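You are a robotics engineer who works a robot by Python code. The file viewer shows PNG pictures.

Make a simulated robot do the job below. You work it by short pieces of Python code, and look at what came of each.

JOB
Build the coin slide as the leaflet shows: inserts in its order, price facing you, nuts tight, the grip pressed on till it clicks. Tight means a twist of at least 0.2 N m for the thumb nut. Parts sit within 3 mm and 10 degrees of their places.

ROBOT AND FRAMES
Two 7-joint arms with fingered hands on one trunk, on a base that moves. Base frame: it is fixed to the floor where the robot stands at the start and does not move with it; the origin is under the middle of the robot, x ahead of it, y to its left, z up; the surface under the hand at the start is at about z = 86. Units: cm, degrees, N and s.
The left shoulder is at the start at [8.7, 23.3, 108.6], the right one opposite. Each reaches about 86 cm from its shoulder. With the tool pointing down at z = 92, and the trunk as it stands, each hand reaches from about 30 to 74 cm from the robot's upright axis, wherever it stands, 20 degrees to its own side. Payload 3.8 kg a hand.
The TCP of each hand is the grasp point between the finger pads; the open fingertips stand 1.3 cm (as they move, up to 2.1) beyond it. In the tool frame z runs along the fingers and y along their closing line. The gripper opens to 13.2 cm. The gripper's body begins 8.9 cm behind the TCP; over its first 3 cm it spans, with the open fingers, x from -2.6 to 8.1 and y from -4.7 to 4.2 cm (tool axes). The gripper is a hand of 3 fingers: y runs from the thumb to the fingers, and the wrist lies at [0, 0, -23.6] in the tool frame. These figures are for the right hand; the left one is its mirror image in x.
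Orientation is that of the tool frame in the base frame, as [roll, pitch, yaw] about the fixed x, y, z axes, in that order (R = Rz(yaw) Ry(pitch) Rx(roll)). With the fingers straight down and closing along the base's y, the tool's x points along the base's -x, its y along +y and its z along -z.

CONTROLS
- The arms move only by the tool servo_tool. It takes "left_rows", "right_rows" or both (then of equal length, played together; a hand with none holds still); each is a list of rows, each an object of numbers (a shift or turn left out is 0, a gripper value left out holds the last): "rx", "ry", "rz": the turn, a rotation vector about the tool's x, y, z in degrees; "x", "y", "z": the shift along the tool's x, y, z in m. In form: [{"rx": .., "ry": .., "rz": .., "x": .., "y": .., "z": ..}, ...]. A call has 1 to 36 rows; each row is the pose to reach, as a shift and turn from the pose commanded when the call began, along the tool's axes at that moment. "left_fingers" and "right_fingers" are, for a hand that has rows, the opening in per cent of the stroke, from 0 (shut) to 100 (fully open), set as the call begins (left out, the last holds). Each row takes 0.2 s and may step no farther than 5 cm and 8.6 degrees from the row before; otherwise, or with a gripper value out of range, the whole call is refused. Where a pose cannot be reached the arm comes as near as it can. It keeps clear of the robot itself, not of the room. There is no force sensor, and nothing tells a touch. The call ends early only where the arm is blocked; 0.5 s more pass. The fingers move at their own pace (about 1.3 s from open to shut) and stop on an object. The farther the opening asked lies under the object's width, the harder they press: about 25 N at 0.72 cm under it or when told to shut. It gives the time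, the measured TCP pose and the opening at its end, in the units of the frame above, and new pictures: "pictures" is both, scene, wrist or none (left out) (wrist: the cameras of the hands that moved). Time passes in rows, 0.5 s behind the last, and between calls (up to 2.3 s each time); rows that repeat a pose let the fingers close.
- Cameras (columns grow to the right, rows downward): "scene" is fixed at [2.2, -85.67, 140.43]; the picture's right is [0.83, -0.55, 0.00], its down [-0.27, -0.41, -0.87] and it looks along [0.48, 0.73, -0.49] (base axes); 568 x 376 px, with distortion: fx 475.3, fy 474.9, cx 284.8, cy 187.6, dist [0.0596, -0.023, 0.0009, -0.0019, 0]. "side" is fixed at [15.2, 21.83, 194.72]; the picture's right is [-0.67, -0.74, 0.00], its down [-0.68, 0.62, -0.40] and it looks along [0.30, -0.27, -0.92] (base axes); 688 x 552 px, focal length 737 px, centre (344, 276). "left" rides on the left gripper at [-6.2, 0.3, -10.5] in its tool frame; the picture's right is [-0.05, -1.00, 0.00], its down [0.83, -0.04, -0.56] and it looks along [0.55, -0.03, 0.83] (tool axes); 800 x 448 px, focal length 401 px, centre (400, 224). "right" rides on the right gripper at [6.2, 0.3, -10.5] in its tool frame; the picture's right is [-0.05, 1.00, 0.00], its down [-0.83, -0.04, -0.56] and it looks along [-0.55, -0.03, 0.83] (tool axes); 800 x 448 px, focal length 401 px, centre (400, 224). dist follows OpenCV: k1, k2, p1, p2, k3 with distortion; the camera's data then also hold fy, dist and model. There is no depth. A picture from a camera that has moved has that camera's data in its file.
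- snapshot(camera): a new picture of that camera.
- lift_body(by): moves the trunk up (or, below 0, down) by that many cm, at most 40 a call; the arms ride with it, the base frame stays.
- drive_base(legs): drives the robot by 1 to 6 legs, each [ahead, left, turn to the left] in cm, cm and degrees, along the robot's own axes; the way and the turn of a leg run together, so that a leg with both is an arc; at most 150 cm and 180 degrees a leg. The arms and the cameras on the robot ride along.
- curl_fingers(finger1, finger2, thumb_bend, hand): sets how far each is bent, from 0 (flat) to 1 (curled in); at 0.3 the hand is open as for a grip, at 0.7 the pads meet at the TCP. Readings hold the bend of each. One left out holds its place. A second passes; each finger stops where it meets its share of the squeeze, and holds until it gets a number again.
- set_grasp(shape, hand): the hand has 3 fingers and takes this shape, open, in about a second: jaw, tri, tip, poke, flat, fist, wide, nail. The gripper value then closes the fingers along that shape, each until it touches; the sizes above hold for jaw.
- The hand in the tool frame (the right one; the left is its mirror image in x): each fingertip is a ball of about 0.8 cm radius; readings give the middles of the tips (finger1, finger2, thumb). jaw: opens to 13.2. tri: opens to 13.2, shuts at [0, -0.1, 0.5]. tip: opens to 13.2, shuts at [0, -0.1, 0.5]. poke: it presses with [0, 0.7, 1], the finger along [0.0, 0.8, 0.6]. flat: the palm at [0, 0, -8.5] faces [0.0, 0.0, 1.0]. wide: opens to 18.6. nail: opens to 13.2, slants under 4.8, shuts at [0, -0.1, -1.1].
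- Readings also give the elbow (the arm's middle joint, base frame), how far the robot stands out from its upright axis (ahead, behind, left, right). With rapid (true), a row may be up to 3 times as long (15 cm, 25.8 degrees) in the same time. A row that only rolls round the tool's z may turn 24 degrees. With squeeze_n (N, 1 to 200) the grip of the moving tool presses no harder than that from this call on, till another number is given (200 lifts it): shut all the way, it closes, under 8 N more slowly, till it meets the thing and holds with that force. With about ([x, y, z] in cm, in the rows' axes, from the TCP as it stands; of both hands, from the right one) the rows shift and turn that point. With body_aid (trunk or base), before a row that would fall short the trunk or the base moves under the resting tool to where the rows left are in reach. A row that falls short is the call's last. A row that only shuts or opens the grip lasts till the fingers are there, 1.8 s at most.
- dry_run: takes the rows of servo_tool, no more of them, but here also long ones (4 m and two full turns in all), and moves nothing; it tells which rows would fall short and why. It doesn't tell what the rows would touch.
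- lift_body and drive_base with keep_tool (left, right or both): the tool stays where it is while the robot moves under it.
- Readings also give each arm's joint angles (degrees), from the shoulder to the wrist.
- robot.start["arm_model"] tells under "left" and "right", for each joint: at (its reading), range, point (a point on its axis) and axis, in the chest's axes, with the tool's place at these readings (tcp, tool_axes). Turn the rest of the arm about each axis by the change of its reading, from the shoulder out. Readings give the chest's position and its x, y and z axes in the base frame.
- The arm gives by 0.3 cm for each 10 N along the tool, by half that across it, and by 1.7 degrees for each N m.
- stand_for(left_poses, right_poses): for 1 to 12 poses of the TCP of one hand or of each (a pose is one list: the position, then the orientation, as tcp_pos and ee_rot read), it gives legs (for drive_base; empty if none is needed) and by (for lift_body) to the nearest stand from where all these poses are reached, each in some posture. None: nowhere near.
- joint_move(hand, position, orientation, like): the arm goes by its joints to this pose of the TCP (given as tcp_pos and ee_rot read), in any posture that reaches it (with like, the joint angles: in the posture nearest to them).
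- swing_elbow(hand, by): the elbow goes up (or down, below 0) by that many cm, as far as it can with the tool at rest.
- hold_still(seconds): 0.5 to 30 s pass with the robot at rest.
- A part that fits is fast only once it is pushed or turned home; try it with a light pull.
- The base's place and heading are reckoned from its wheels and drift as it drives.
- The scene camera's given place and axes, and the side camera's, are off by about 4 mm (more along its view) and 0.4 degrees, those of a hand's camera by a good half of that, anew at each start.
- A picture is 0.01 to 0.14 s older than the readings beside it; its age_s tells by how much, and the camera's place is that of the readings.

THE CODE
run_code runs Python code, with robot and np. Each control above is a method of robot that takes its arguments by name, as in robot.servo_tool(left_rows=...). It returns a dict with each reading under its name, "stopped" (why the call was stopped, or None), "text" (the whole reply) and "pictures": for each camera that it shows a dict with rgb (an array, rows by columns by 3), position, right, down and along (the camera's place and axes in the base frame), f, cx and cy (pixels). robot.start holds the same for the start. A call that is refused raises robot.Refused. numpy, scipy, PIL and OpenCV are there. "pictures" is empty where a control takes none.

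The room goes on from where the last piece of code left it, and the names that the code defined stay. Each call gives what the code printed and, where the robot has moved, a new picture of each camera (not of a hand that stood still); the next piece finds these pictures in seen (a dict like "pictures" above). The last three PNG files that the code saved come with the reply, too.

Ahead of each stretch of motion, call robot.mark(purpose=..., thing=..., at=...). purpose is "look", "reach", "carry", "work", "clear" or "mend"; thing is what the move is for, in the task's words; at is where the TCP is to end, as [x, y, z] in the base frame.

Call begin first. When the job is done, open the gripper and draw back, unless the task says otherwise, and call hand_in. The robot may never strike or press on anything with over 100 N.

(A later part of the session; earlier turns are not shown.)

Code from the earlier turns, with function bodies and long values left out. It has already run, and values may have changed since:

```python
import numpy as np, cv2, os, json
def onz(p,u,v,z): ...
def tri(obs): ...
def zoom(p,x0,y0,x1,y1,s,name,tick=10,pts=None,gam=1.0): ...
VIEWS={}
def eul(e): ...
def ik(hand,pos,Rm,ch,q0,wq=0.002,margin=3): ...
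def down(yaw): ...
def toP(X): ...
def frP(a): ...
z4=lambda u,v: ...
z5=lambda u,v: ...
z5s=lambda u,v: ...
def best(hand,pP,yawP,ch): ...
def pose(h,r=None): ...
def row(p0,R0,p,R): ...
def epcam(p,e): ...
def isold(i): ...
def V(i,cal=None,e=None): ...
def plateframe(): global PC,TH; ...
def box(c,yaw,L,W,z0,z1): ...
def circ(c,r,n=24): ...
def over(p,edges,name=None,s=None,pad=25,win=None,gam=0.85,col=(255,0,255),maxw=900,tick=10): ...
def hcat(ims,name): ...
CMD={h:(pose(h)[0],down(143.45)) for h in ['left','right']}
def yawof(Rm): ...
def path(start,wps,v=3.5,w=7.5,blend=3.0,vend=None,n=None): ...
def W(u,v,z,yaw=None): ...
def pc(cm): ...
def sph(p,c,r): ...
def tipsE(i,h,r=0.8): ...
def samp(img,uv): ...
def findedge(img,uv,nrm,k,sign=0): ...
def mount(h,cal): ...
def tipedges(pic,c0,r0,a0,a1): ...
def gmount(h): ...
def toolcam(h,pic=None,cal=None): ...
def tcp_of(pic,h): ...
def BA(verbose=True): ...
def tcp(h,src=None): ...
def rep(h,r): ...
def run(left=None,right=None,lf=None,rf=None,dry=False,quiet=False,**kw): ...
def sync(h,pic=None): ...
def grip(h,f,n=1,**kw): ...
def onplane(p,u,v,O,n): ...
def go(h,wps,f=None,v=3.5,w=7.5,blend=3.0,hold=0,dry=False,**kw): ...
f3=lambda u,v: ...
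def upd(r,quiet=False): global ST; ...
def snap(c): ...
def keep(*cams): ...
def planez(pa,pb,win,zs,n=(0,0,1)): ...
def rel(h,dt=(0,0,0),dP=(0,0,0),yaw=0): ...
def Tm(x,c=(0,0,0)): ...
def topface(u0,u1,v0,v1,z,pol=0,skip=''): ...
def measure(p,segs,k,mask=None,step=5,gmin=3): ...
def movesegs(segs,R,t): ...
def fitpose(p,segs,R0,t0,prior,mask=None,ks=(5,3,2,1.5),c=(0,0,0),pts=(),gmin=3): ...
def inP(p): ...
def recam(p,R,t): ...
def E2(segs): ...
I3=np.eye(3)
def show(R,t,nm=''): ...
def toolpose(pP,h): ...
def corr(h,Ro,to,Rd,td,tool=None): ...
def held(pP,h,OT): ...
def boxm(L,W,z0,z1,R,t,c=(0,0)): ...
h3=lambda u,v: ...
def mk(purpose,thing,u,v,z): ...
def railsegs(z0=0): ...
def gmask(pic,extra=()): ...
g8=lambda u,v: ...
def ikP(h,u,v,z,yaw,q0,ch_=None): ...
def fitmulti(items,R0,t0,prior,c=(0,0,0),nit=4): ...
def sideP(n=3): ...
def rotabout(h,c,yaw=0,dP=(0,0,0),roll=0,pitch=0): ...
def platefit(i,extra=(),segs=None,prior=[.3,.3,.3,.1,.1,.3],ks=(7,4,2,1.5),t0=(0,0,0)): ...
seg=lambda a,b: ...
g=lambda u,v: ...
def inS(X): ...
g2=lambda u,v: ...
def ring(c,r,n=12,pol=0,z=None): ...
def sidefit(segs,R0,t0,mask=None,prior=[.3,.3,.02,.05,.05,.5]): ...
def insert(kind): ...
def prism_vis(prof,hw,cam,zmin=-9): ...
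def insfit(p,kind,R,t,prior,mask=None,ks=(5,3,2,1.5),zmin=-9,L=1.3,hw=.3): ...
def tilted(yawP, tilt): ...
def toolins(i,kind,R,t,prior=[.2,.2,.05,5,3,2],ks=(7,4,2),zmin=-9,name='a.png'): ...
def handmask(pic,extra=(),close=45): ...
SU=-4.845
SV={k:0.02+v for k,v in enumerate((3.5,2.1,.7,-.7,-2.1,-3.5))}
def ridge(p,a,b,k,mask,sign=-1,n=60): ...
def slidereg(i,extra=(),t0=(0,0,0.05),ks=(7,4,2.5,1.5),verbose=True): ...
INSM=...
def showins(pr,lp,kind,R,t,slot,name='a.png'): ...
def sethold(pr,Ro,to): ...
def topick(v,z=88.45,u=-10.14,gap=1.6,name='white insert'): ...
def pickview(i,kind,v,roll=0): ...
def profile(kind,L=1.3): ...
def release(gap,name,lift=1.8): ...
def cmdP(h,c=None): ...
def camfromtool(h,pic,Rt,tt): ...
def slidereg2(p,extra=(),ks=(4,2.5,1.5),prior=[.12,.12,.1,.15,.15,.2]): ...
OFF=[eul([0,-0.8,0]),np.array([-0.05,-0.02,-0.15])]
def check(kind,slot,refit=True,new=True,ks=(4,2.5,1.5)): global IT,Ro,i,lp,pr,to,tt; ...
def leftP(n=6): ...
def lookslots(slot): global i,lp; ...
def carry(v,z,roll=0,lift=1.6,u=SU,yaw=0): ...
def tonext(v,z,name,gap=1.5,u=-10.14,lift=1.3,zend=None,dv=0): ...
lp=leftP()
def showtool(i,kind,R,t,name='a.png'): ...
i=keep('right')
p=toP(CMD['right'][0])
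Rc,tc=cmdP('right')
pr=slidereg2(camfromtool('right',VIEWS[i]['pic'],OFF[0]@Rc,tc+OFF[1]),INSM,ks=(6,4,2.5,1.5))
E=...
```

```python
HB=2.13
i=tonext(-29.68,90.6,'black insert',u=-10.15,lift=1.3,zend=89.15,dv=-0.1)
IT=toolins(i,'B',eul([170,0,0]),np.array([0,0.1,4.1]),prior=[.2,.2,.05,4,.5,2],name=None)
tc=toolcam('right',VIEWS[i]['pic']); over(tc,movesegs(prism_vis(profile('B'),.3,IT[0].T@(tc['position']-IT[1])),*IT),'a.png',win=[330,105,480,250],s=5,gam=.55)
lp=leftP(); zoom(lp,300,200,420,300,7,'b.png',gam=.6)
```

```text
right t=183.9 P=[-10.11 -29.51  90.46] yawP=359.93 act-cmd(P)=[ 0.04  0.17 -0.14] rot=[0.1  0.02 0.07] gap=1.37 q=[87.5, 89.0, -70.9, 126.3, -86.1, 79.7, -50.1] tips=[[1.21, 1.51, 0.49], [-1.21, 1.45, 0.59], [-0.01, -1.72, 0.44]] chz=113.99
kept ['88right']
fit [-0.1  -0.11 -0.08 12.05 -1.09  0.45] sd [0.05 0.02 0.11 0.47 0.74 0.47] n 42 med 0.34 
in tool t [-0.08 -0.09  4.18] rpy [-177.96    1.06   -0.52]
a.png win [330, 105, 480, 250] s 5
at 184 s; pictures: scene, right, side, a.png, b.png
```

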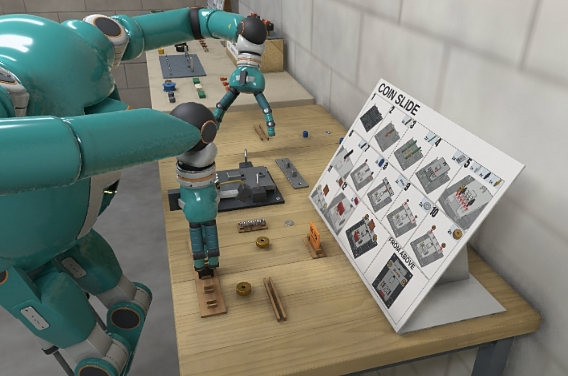

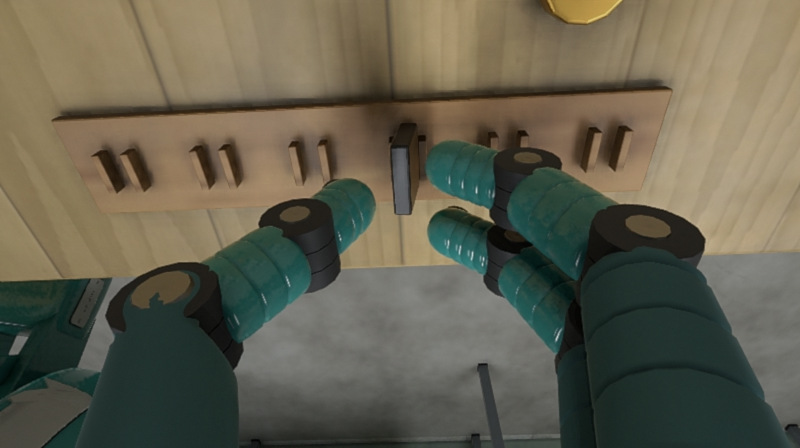

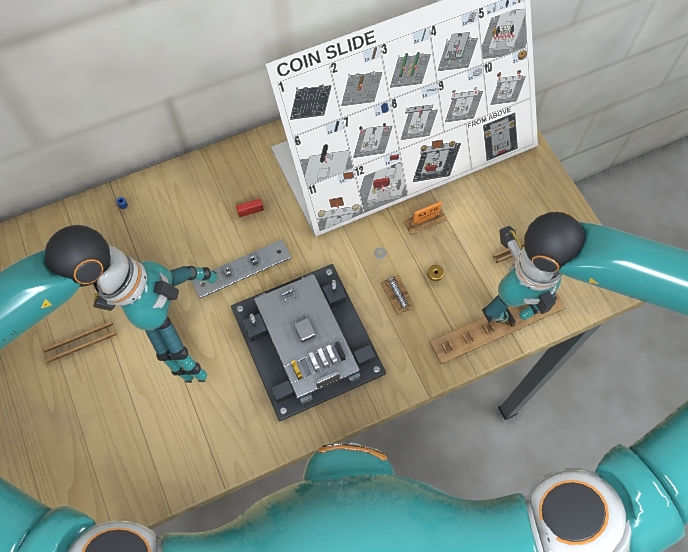

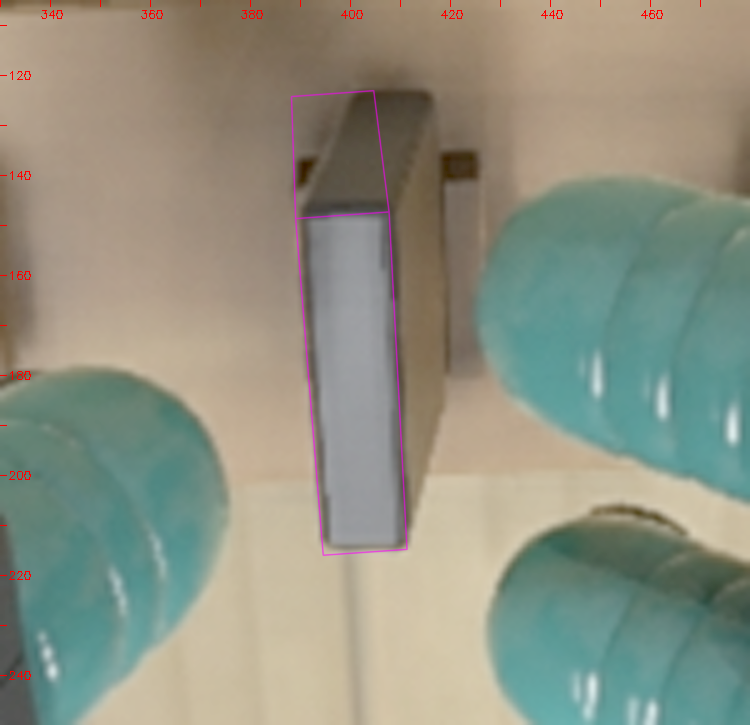

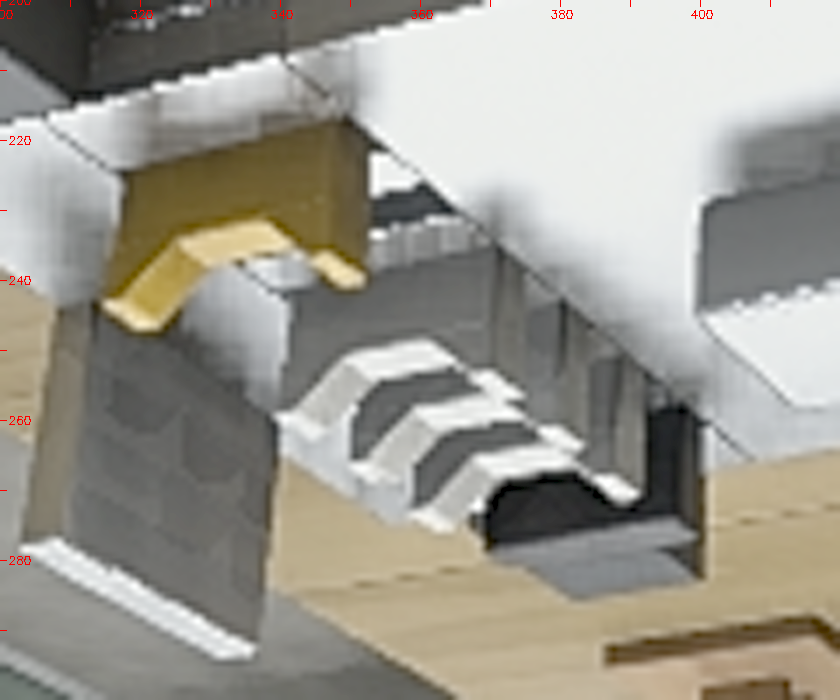

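```python
tgt=rel('right',dt=(0.05,0.17,1.48))
run(right=path(CMD['right'],[tgt],v=1.0))
i=keep('right'); IT=toolins(i,'B',eul([170,0,0]),np.array([0,0.2,2.62]),prior=[.2,.2,.04,2,.3,1],name=None,ks=(4,3,2))
showtool(i,'B',*IT)
```

```text
right t=184.8 P=[-10.09 -29.82  89.09] yawP=0.05 act-cmd(P)=[ 0.01  0.03 -0.03] rot=[-0.01  0.   -0.05] gap=1.37 q=[85.9, 88.5, -71.6, 125.8, -88.0, 78.3, -50.4] tips=[[1.21, 1.51, 0.49], [-1.21, 1.45, 0.59], [-0.01, -1.72, 0.44]] chz=113.99
kept ['89right']
fit [-0.11  0.12 -0.06 -0.13 -1.44 -0.43] sd [0.03 0.01 0.06 0.32 0.49 0.33] n 62 med 0.28 
in tool t [-0.08  0.09  2.7 ] rpy [169.87   1.5    0.17]
a.png win [335, 120, 475, 265] s 5
at 185 s; pictures: scene, right, side, a.png
```

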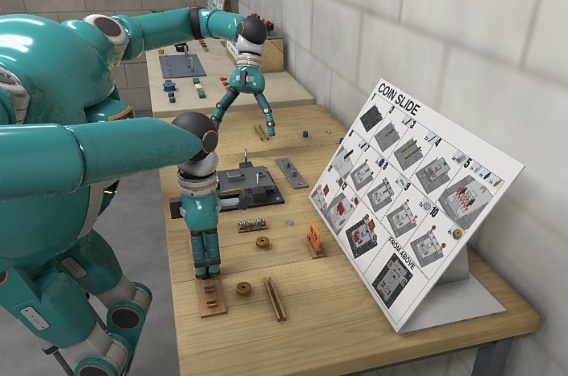

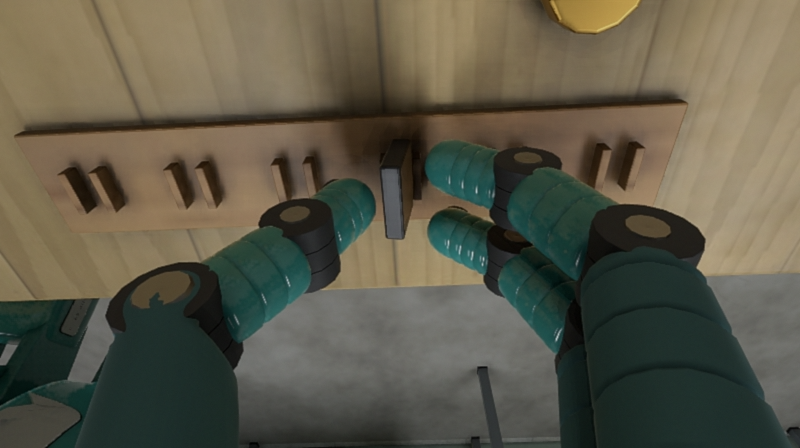

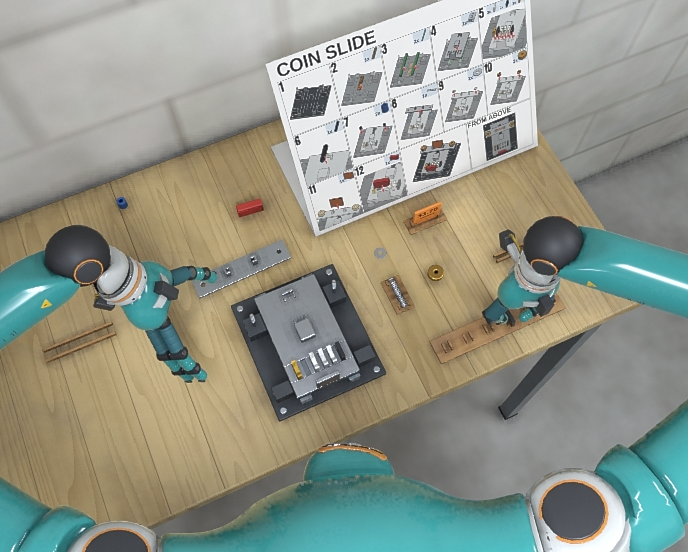

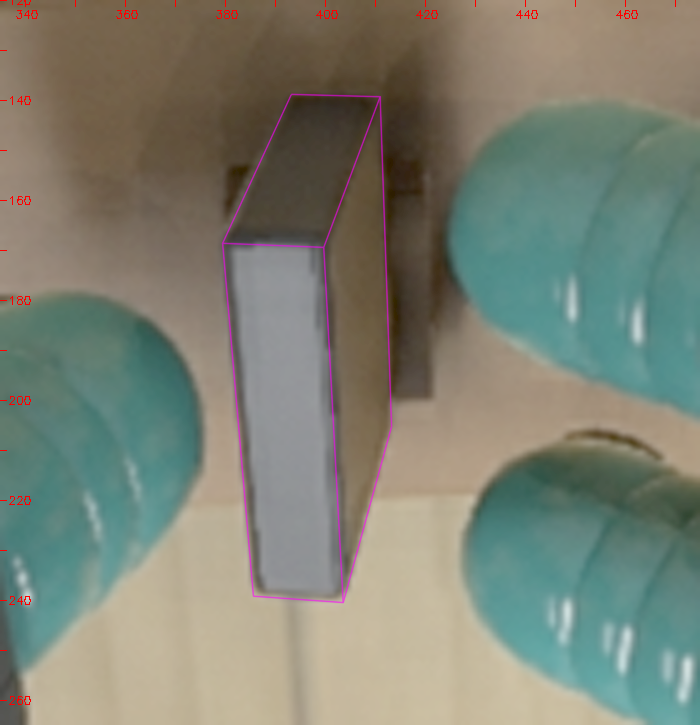

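```python
grip('right',0,n=1,squeeze_n=8,pictures='none')
i=keep('right'); IT=toolins(i,'B',eul([180,0,0]),np.array([-0.03,0.03,2.6]),prior=[.1,.1,.03,3,.3,1],name=None,ks=(4,3,2)); showtool(i,'B',*IT,'a.png')
```

```text
right t=186.0 gap=0.2 q=[86.0, 88.5, -71.6, 125.8, -87.9, 78.3, -50.4] tips=[[1.16, 0.94, 0.52], [-1.18, 0.84, 0.47], [-0.06, -0.95, 0.35]] chz=113.99
kept ['90right']
fit [-0.06  0.02  0.   -0.88 -0.07 -2.48] sd [0.02 0.01 0.03 0.93 0.29 0.83] n 22 med 0.41 
in tool t [-0.09  0.03  2.6 ] rpy [179.12   0.08   2.48]
a.png win [335, 120, 475, 265] s 5
at 186 s; pictures: scene, right, side, a.png
```

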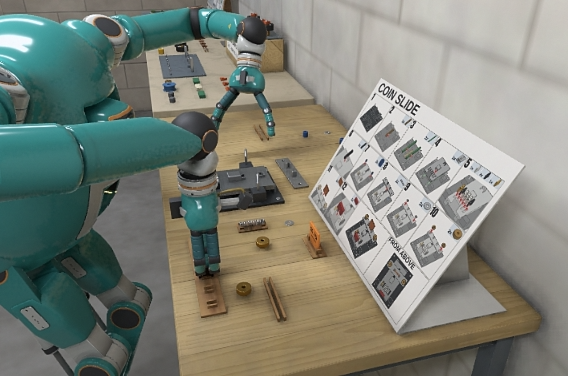

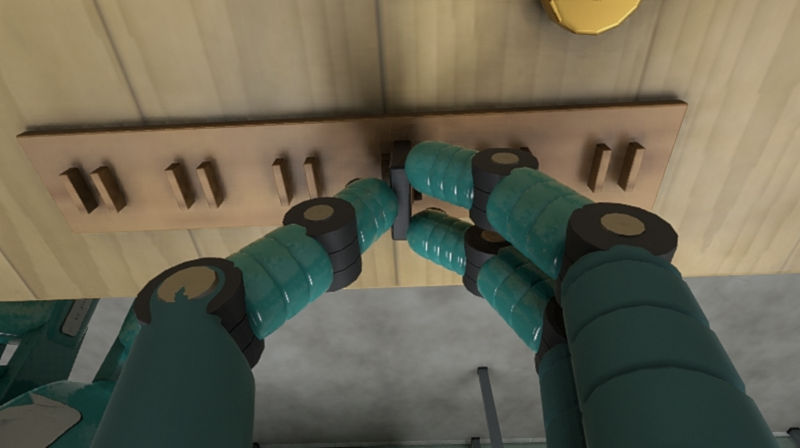

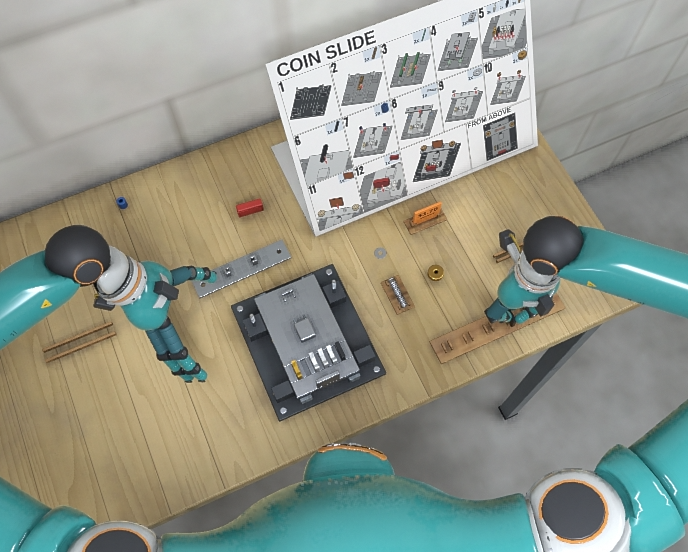

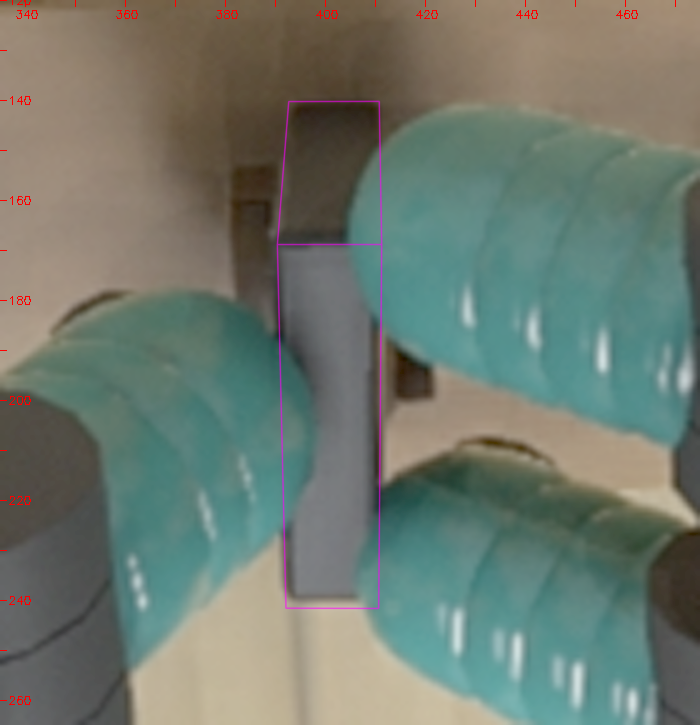

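```python
mk('carry','black insert',SU,SV[1]+0.4,91.2)
run(right=[rel('right',dP=(0,0,0.2)),rel('right',dP=(0,0,0.5))])
i=keep('right'); IT=toolins(i,'B',*IT,prior=[.1,.1,.03,3,.3,1],name=None,ks=(4,3,2)); showtool(i,'B',*IT,'a.png')
```

```text
right t=186.7 P=[ -9.92 -29.74  89.64] yawP=359.89 act-cmd(P)=[0.18 0.11 0.02] rot=[0.1  0.17 0.11] gap=0.21 q=[86.4, 88.6, -71.2, 125.7, -87.3, 78.8, -50.5] tips=[[1.16, 0.94, 0.52], [-1.18, 0.84, 0.47], [-0.06, -0.95, 0.35]] chz=113.99
kept ['91right']
fit [-0.01 -0.    0.01 -0.61 -0.05  0.08] sd [0.02 0.01 0.03 1.07 0.29 0.63] n 22 med 0.52 
in tool t [-0.1   0.05  2.59] rpy [178.51   0.13   2.4 ]
a.png win [335, 120, 475, 265] s 5
at 187 s; pictures: scene, right, side, a.png
```

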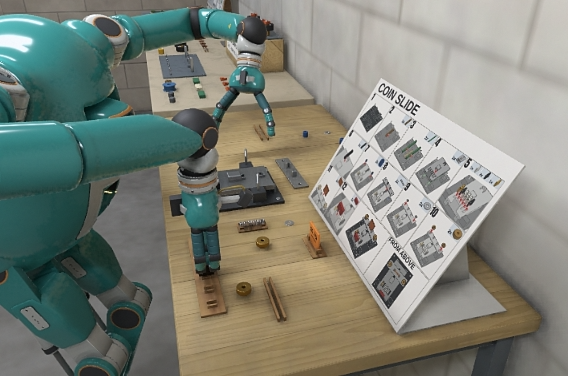

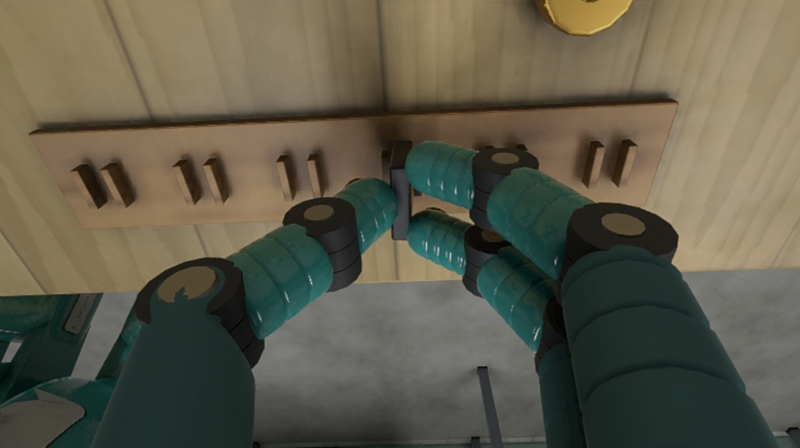

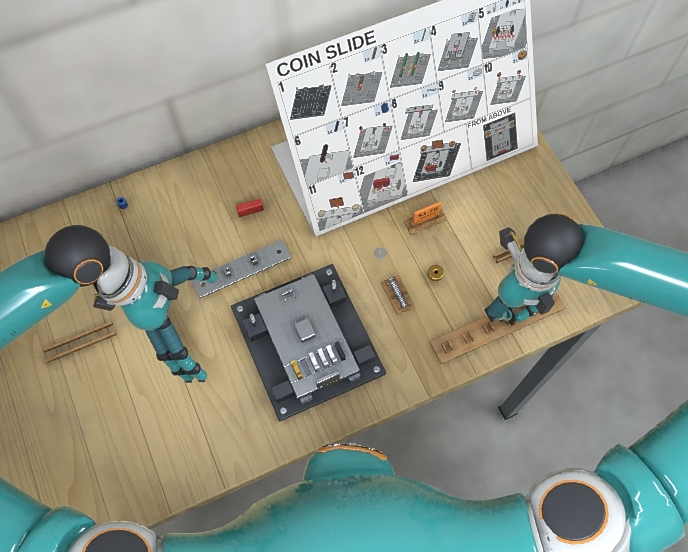

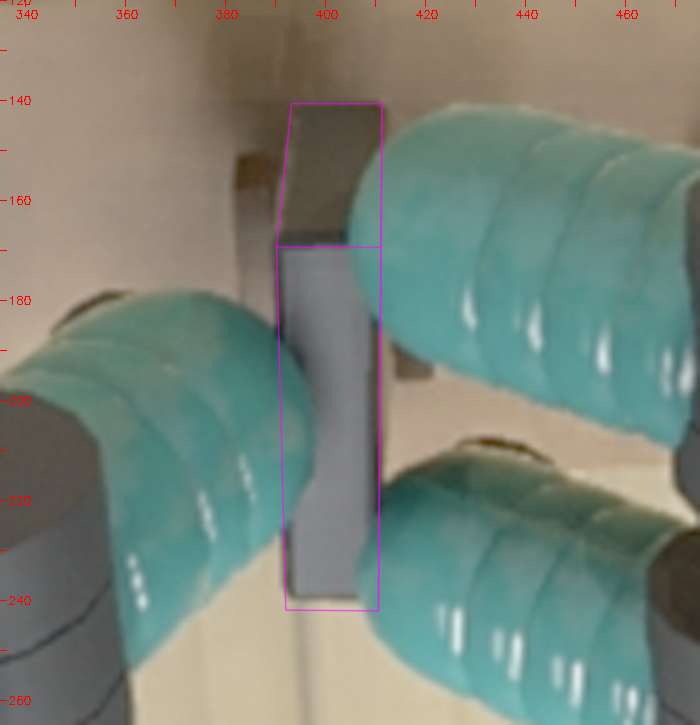

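```python
carry(2.48,92.0,roll=-8,u=-4.79,yaw=2.3,lift=1.2)
check('B',1,ks=(7,4,2.5,1.5))
```

```text
right t=190.0 P=[-4.59  2.6  91.94] yawP=2.02 act-cmd(P)=[ 0.2   0.12 -0.06] rot=[ 0.22 -0.05  0.28] gap=0.21 q=[109.6, 27.3, -76.0, 110.2, -88.1, 94.8, -4.3] tips=[[1.16, 0.94, 0.52], [-1.18, 0.84, 0.47], [-0.06, -0.95, 0.35]] chz=113.83
kept ['92right']
fit [ 0.02 -0.02 -0.   -2.29 -0.13  0.07] sd [0.02 0.01 0.03 0.43 0.49 0.32] n 22 med 0.11 
in tool t [-0.08  0.13  2.59] rpy [176.21   0.25   2.32]
reg [-0.18 -0.06  0.06 -0.04 -0.03 -0.  ] n 136 med 0.28
tool t [-4.66  2.52 91.79] rpy [172.01  -0.77   2.3 ]
part t [-4.68  2.04 89.25] rpy [-11.74  -1.34   0.04]
tool-cmd [ 0.13  0.04 -0.21]
at 190 s; pictures: scene, right, side, a.png
```

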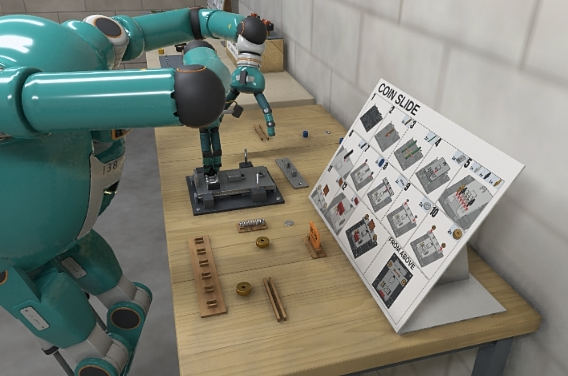

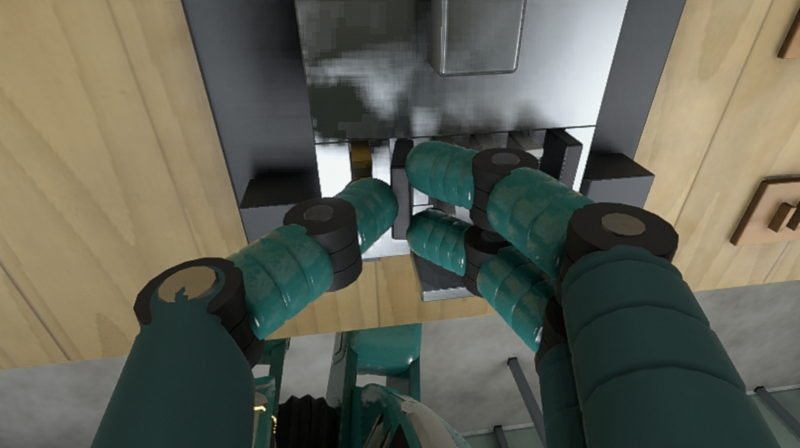

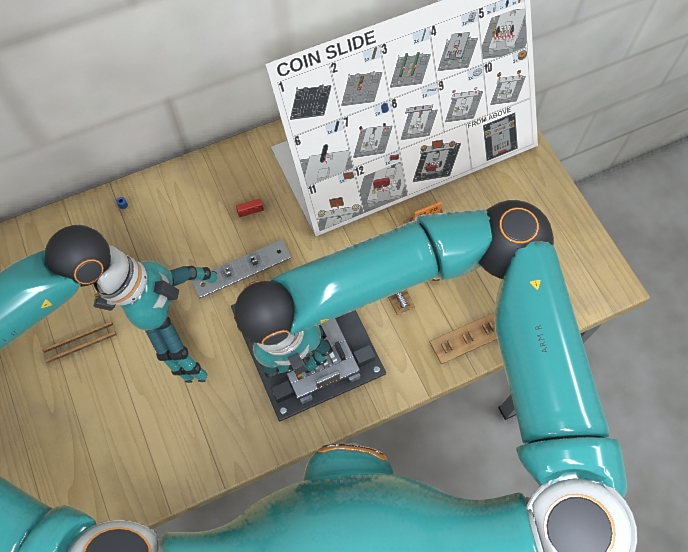

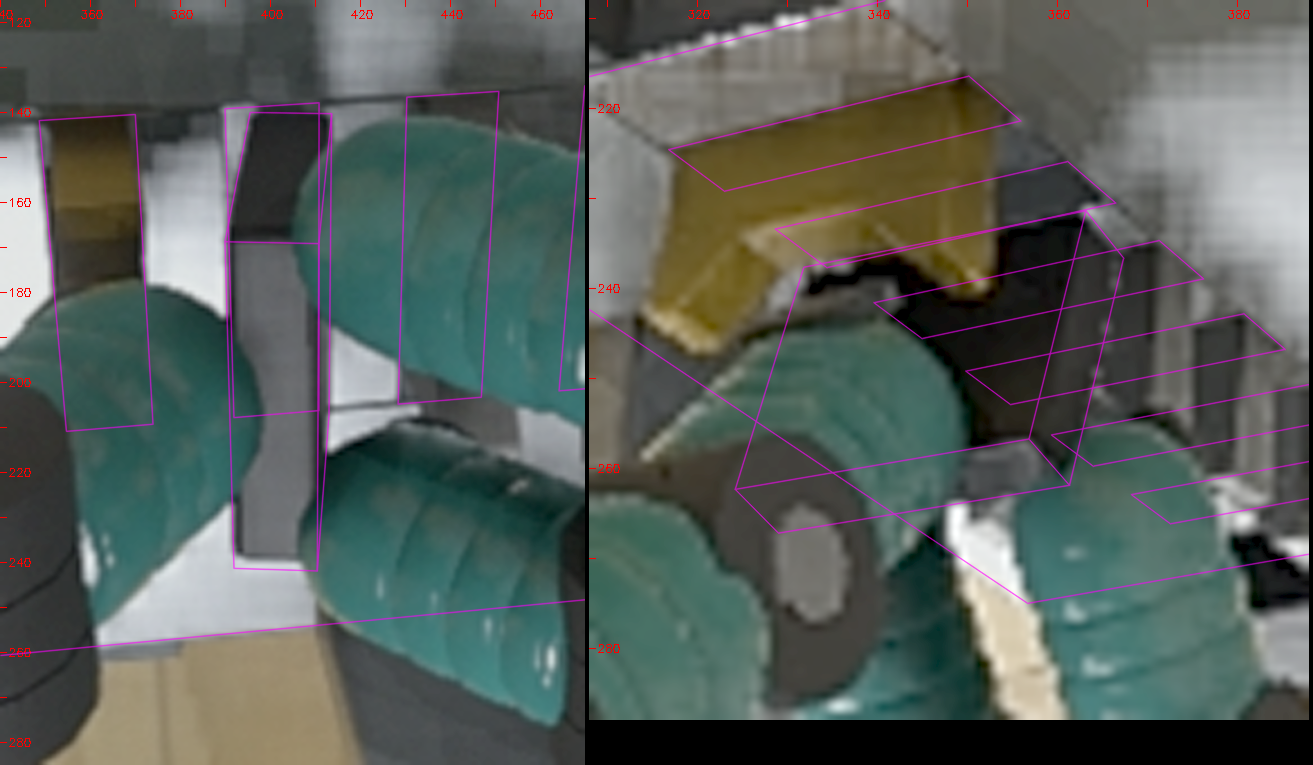

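```python
run(right=[rel('right',dP=(-0.17,0.08,-0.27))])
check('B',1,refit=True,ks=(6,4,2.5,1.5))
```

```text
right t=190.7 P=[-4.86  2.64 91.66] yawP=2.04 act-cmd(P)=[ 0.1   0.08 -0.07] rot=[0.2  0.02 0.26] gap=0.21 q=[110.4, 27.5, -77.1, 110.7, -87.8, 93.5, -3.8] tips=[[1.16, 0.94, 0.52], [-1.18, 0.84, 0.47], [-0.06, -0.95, 0.35]] chz=113.79
kept ['93right']
fit [ 0.   -0.01  0.   -0.84 -0.16  0.02] sd [0.02 0.01 0.03 0.48 0.48 0.36] n 23 med 0.22 
in tool t [-0.07  0.16  2.58] rpy [175.37   0.41   2.29]
reg [-0.13 -0.06  0.08 -0.07 -0.03 -0.05] n 152 med 0.27
tool t [-4.88  2.59 91.5 ] rpy [172.04  -0.77   2.35]
part t [-4.9   2.08 88.96] rpy [-12.55  -1.49   0.14]
tool-cmd [ 0.08  0.03 -0.23]
at 191 s; pictures: scene, side, a.png
```

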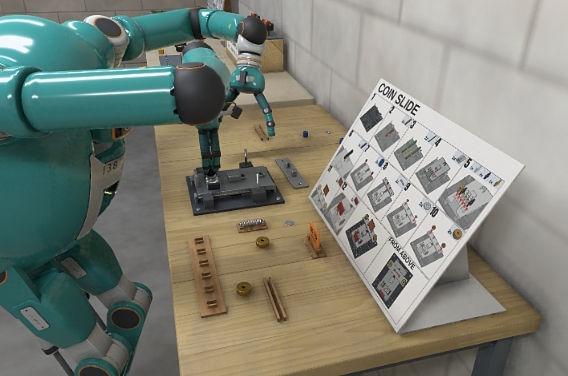

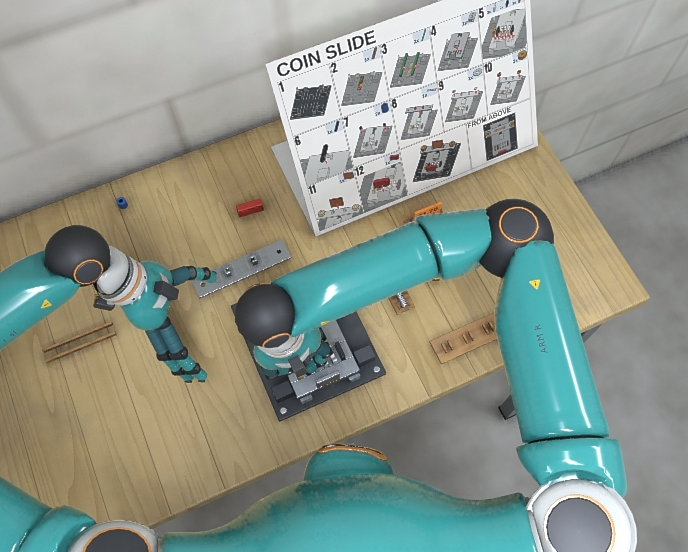

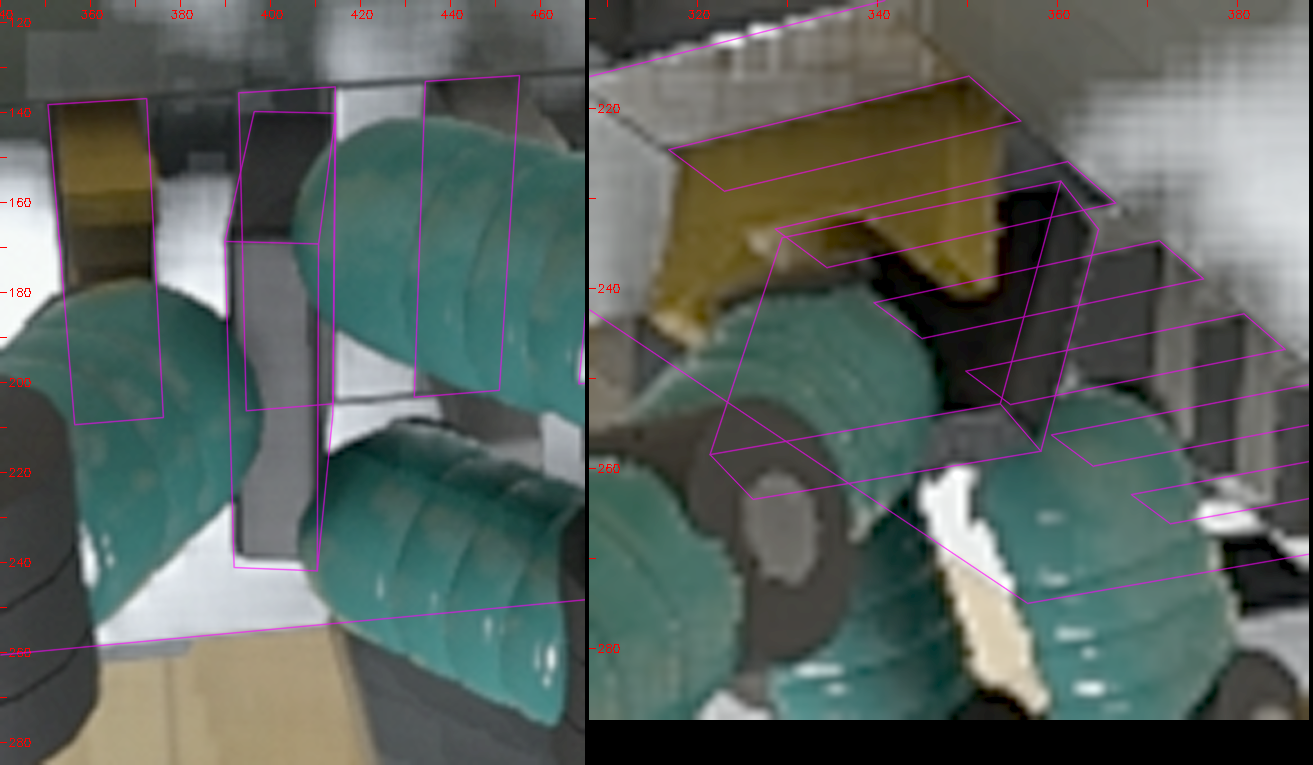

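```python
run(right=[rel('right',dP=(0.04,0.04,-0.08)),rel('right',dP=(0.04,0.04,-0.22)),rel('right',dP=(0.04,0.02,-0.38))])
check('B',1,refit=True)
```

```text
right t=191.8 P=[-4.85  2.53 91.51] yawP=2.02 act-cmd(P)=[ 0.07 -0.05  0.16] rot=[0.41 0.08 0.29] gap=0.23 q=[110.1, 27.3, -77.3, 110.8, -88.2, 93.3, -3.6] tips=[[1.15, 1.01, 0.55], [-1.18, 0.84, 0.47], [0.07, -0.87, 0.45]] chz=113.8
kept ['94right']
fit [ 0.   -0.02  0.    0.52 -0.14  0.09] sd [0.02 0.01 0.03 0.54 0.46 0.36] n 22 med 0.20 
in tool t [-0.07  0.17  2.58] rpy [175.9    0.54   2.19]
reg [-0.06 -0.08 -0.04 -0.07 -0.03  0.  ] n 136 med 0.31
tool t [-4.91  2.64 91.24] rpy [172.04  -0.77   2.3 ]
part t [-4.92  2.12 88.7 ] rpy [-12.03  -1.61   0.2 ]
tool-cmd [ 0.01  0.06 -0.11]
at 192 s; pictures: scene, side, a.png
```

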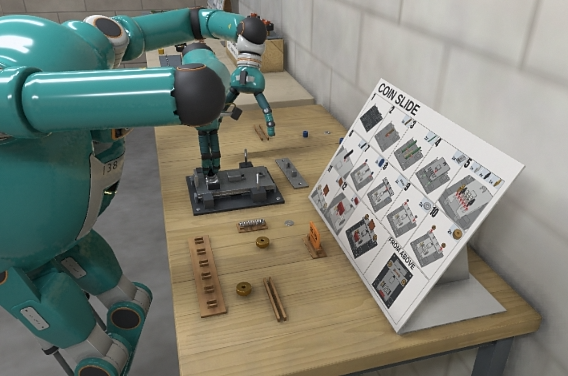

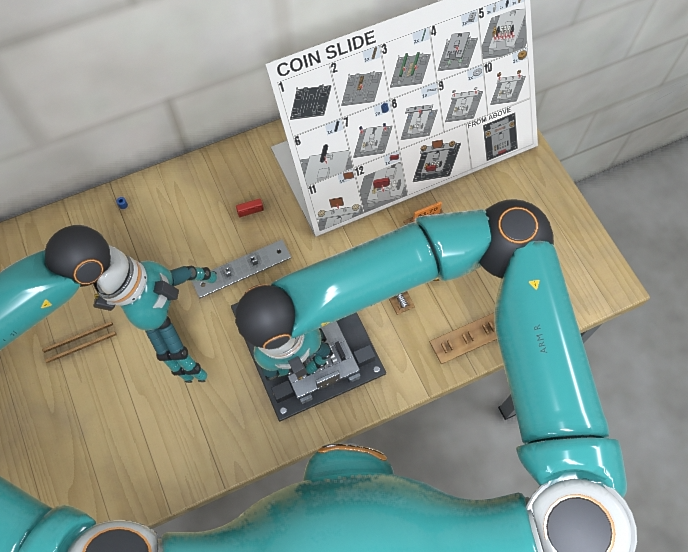

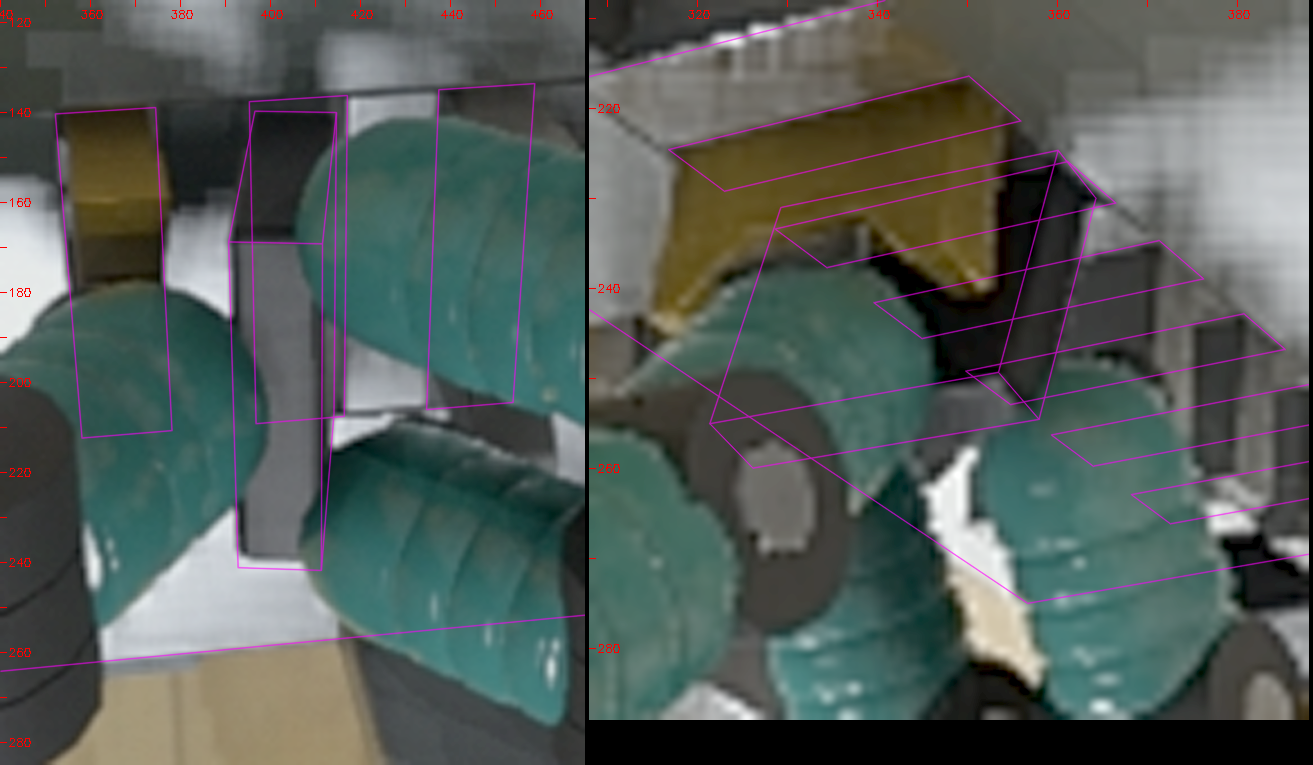

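```python
run(right=[rel('right',dP=(0.04,-0.05,-0.12))])
check('B',1,refit=True)
```

```text
right t=192.2 P=[-4.84  2.51 91.5 ] yawP=2.04 act-cmd(P)=[ 0.04 -0.02  0.27] rot=[0.46 0.1  0.28] gap=0.24 q=[110.0, 27.4, -77.3, 110.9, -88.3, 93.3, -3.7] tips=[[1.15, 1.01, 0.55], [-1.18, 0.84, 0.47], [0.07, -0.87, 0.45]] chz=113.8
kept ['95right']
fit [-0.    0.01  0.    0.93  0.1   0.18] sd [0.02 0.01 0.03 0.63 0.49 0.39] n 20 med 0.28 
in tool t [-0.07  0.13  2.58] rpy [176.83   0.42   2.02]
reg [-0.02 -0.11 -0.14 -0.12 -0.03 -0.01] n 135 med 0.30
tool t [-4.91  2.62 91.23] rpy [172.09  -0.78   2.31]
part t [-4.93  2.13 88.69] rpy [-11.05  -1.47   0.37]
tool-cmd [-0.03  0.09 -0.  ]
at 192 s; pictures: scene, side, a.png
```

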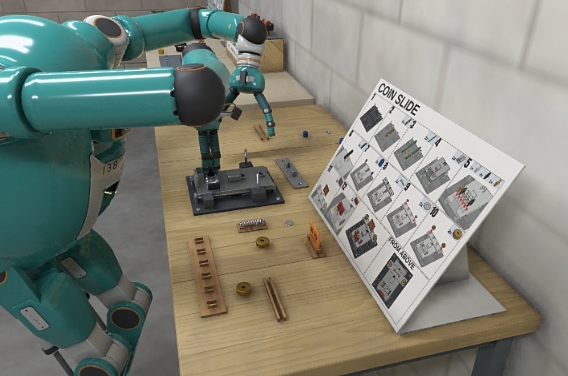

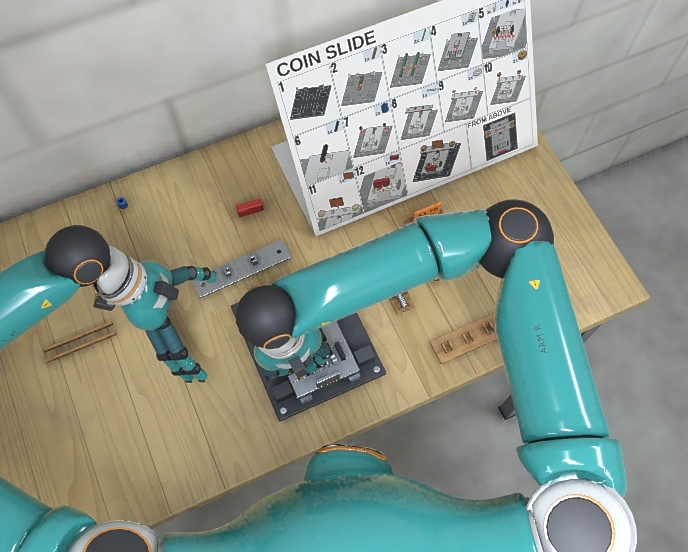

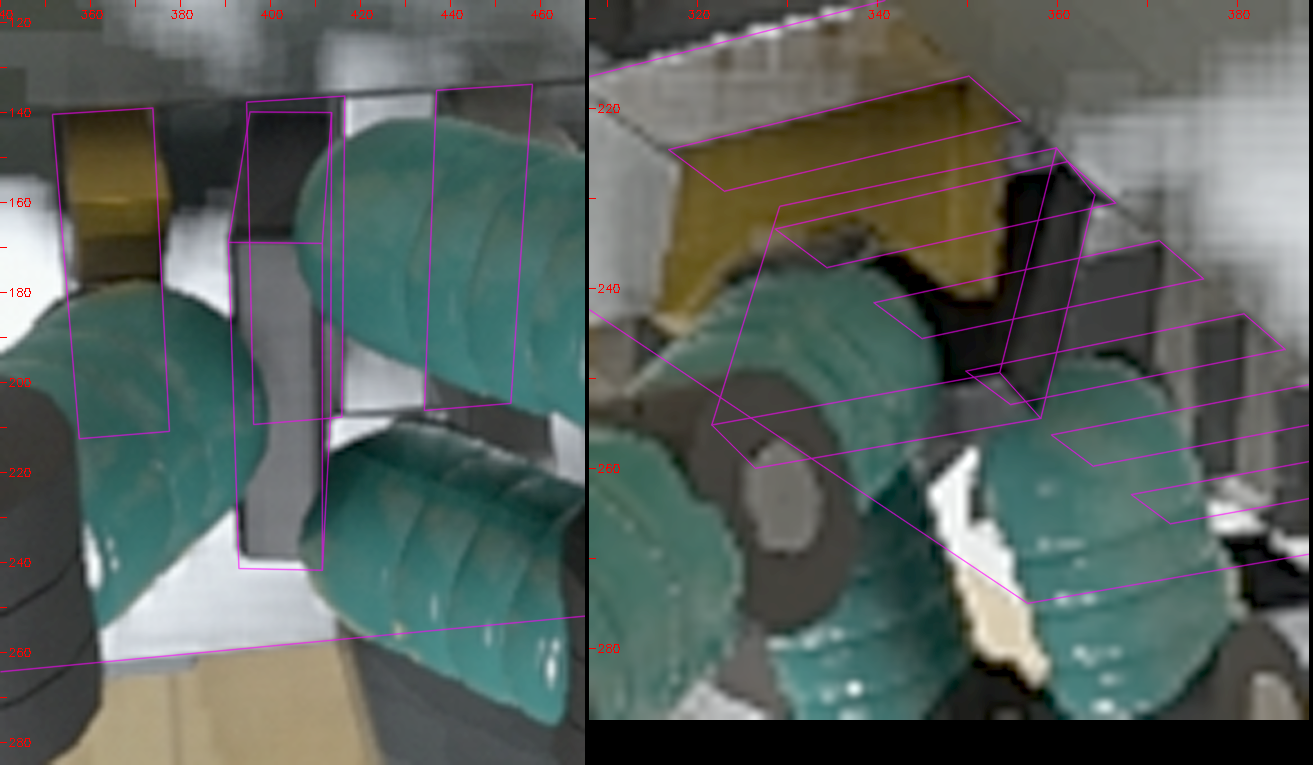

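```python
p=toP(CMD['right'][0]); mk('clear','black insert',p[0],p[1],p[2]+1.5)
run(right=[rel('right',dP=(0.0,0.0,0.1)),rel('right',dP=(0.0,-0.03,0.18))],rf=pc(0.95))
lookslots(1)
```

```text
right t=193.0 P=[-4.9   2.65 91.42] yawP=2.02 act-cmd(P)=[-0.02  0.15  0.01] rot=[-0.06 -0.05  0.28] gap=0.8 q=[110.2, 27.2, -77.4, 110.6, -88.1, 93.6, -3.7] tips=[[1.2, 1.28, 0.51], [-1.2, 1.08, 0.59], [-0.02, -1.13, 0.28]] chz=113.79
kept ['96right']
at 193 s; pictures: scene, right, side, a.png
```

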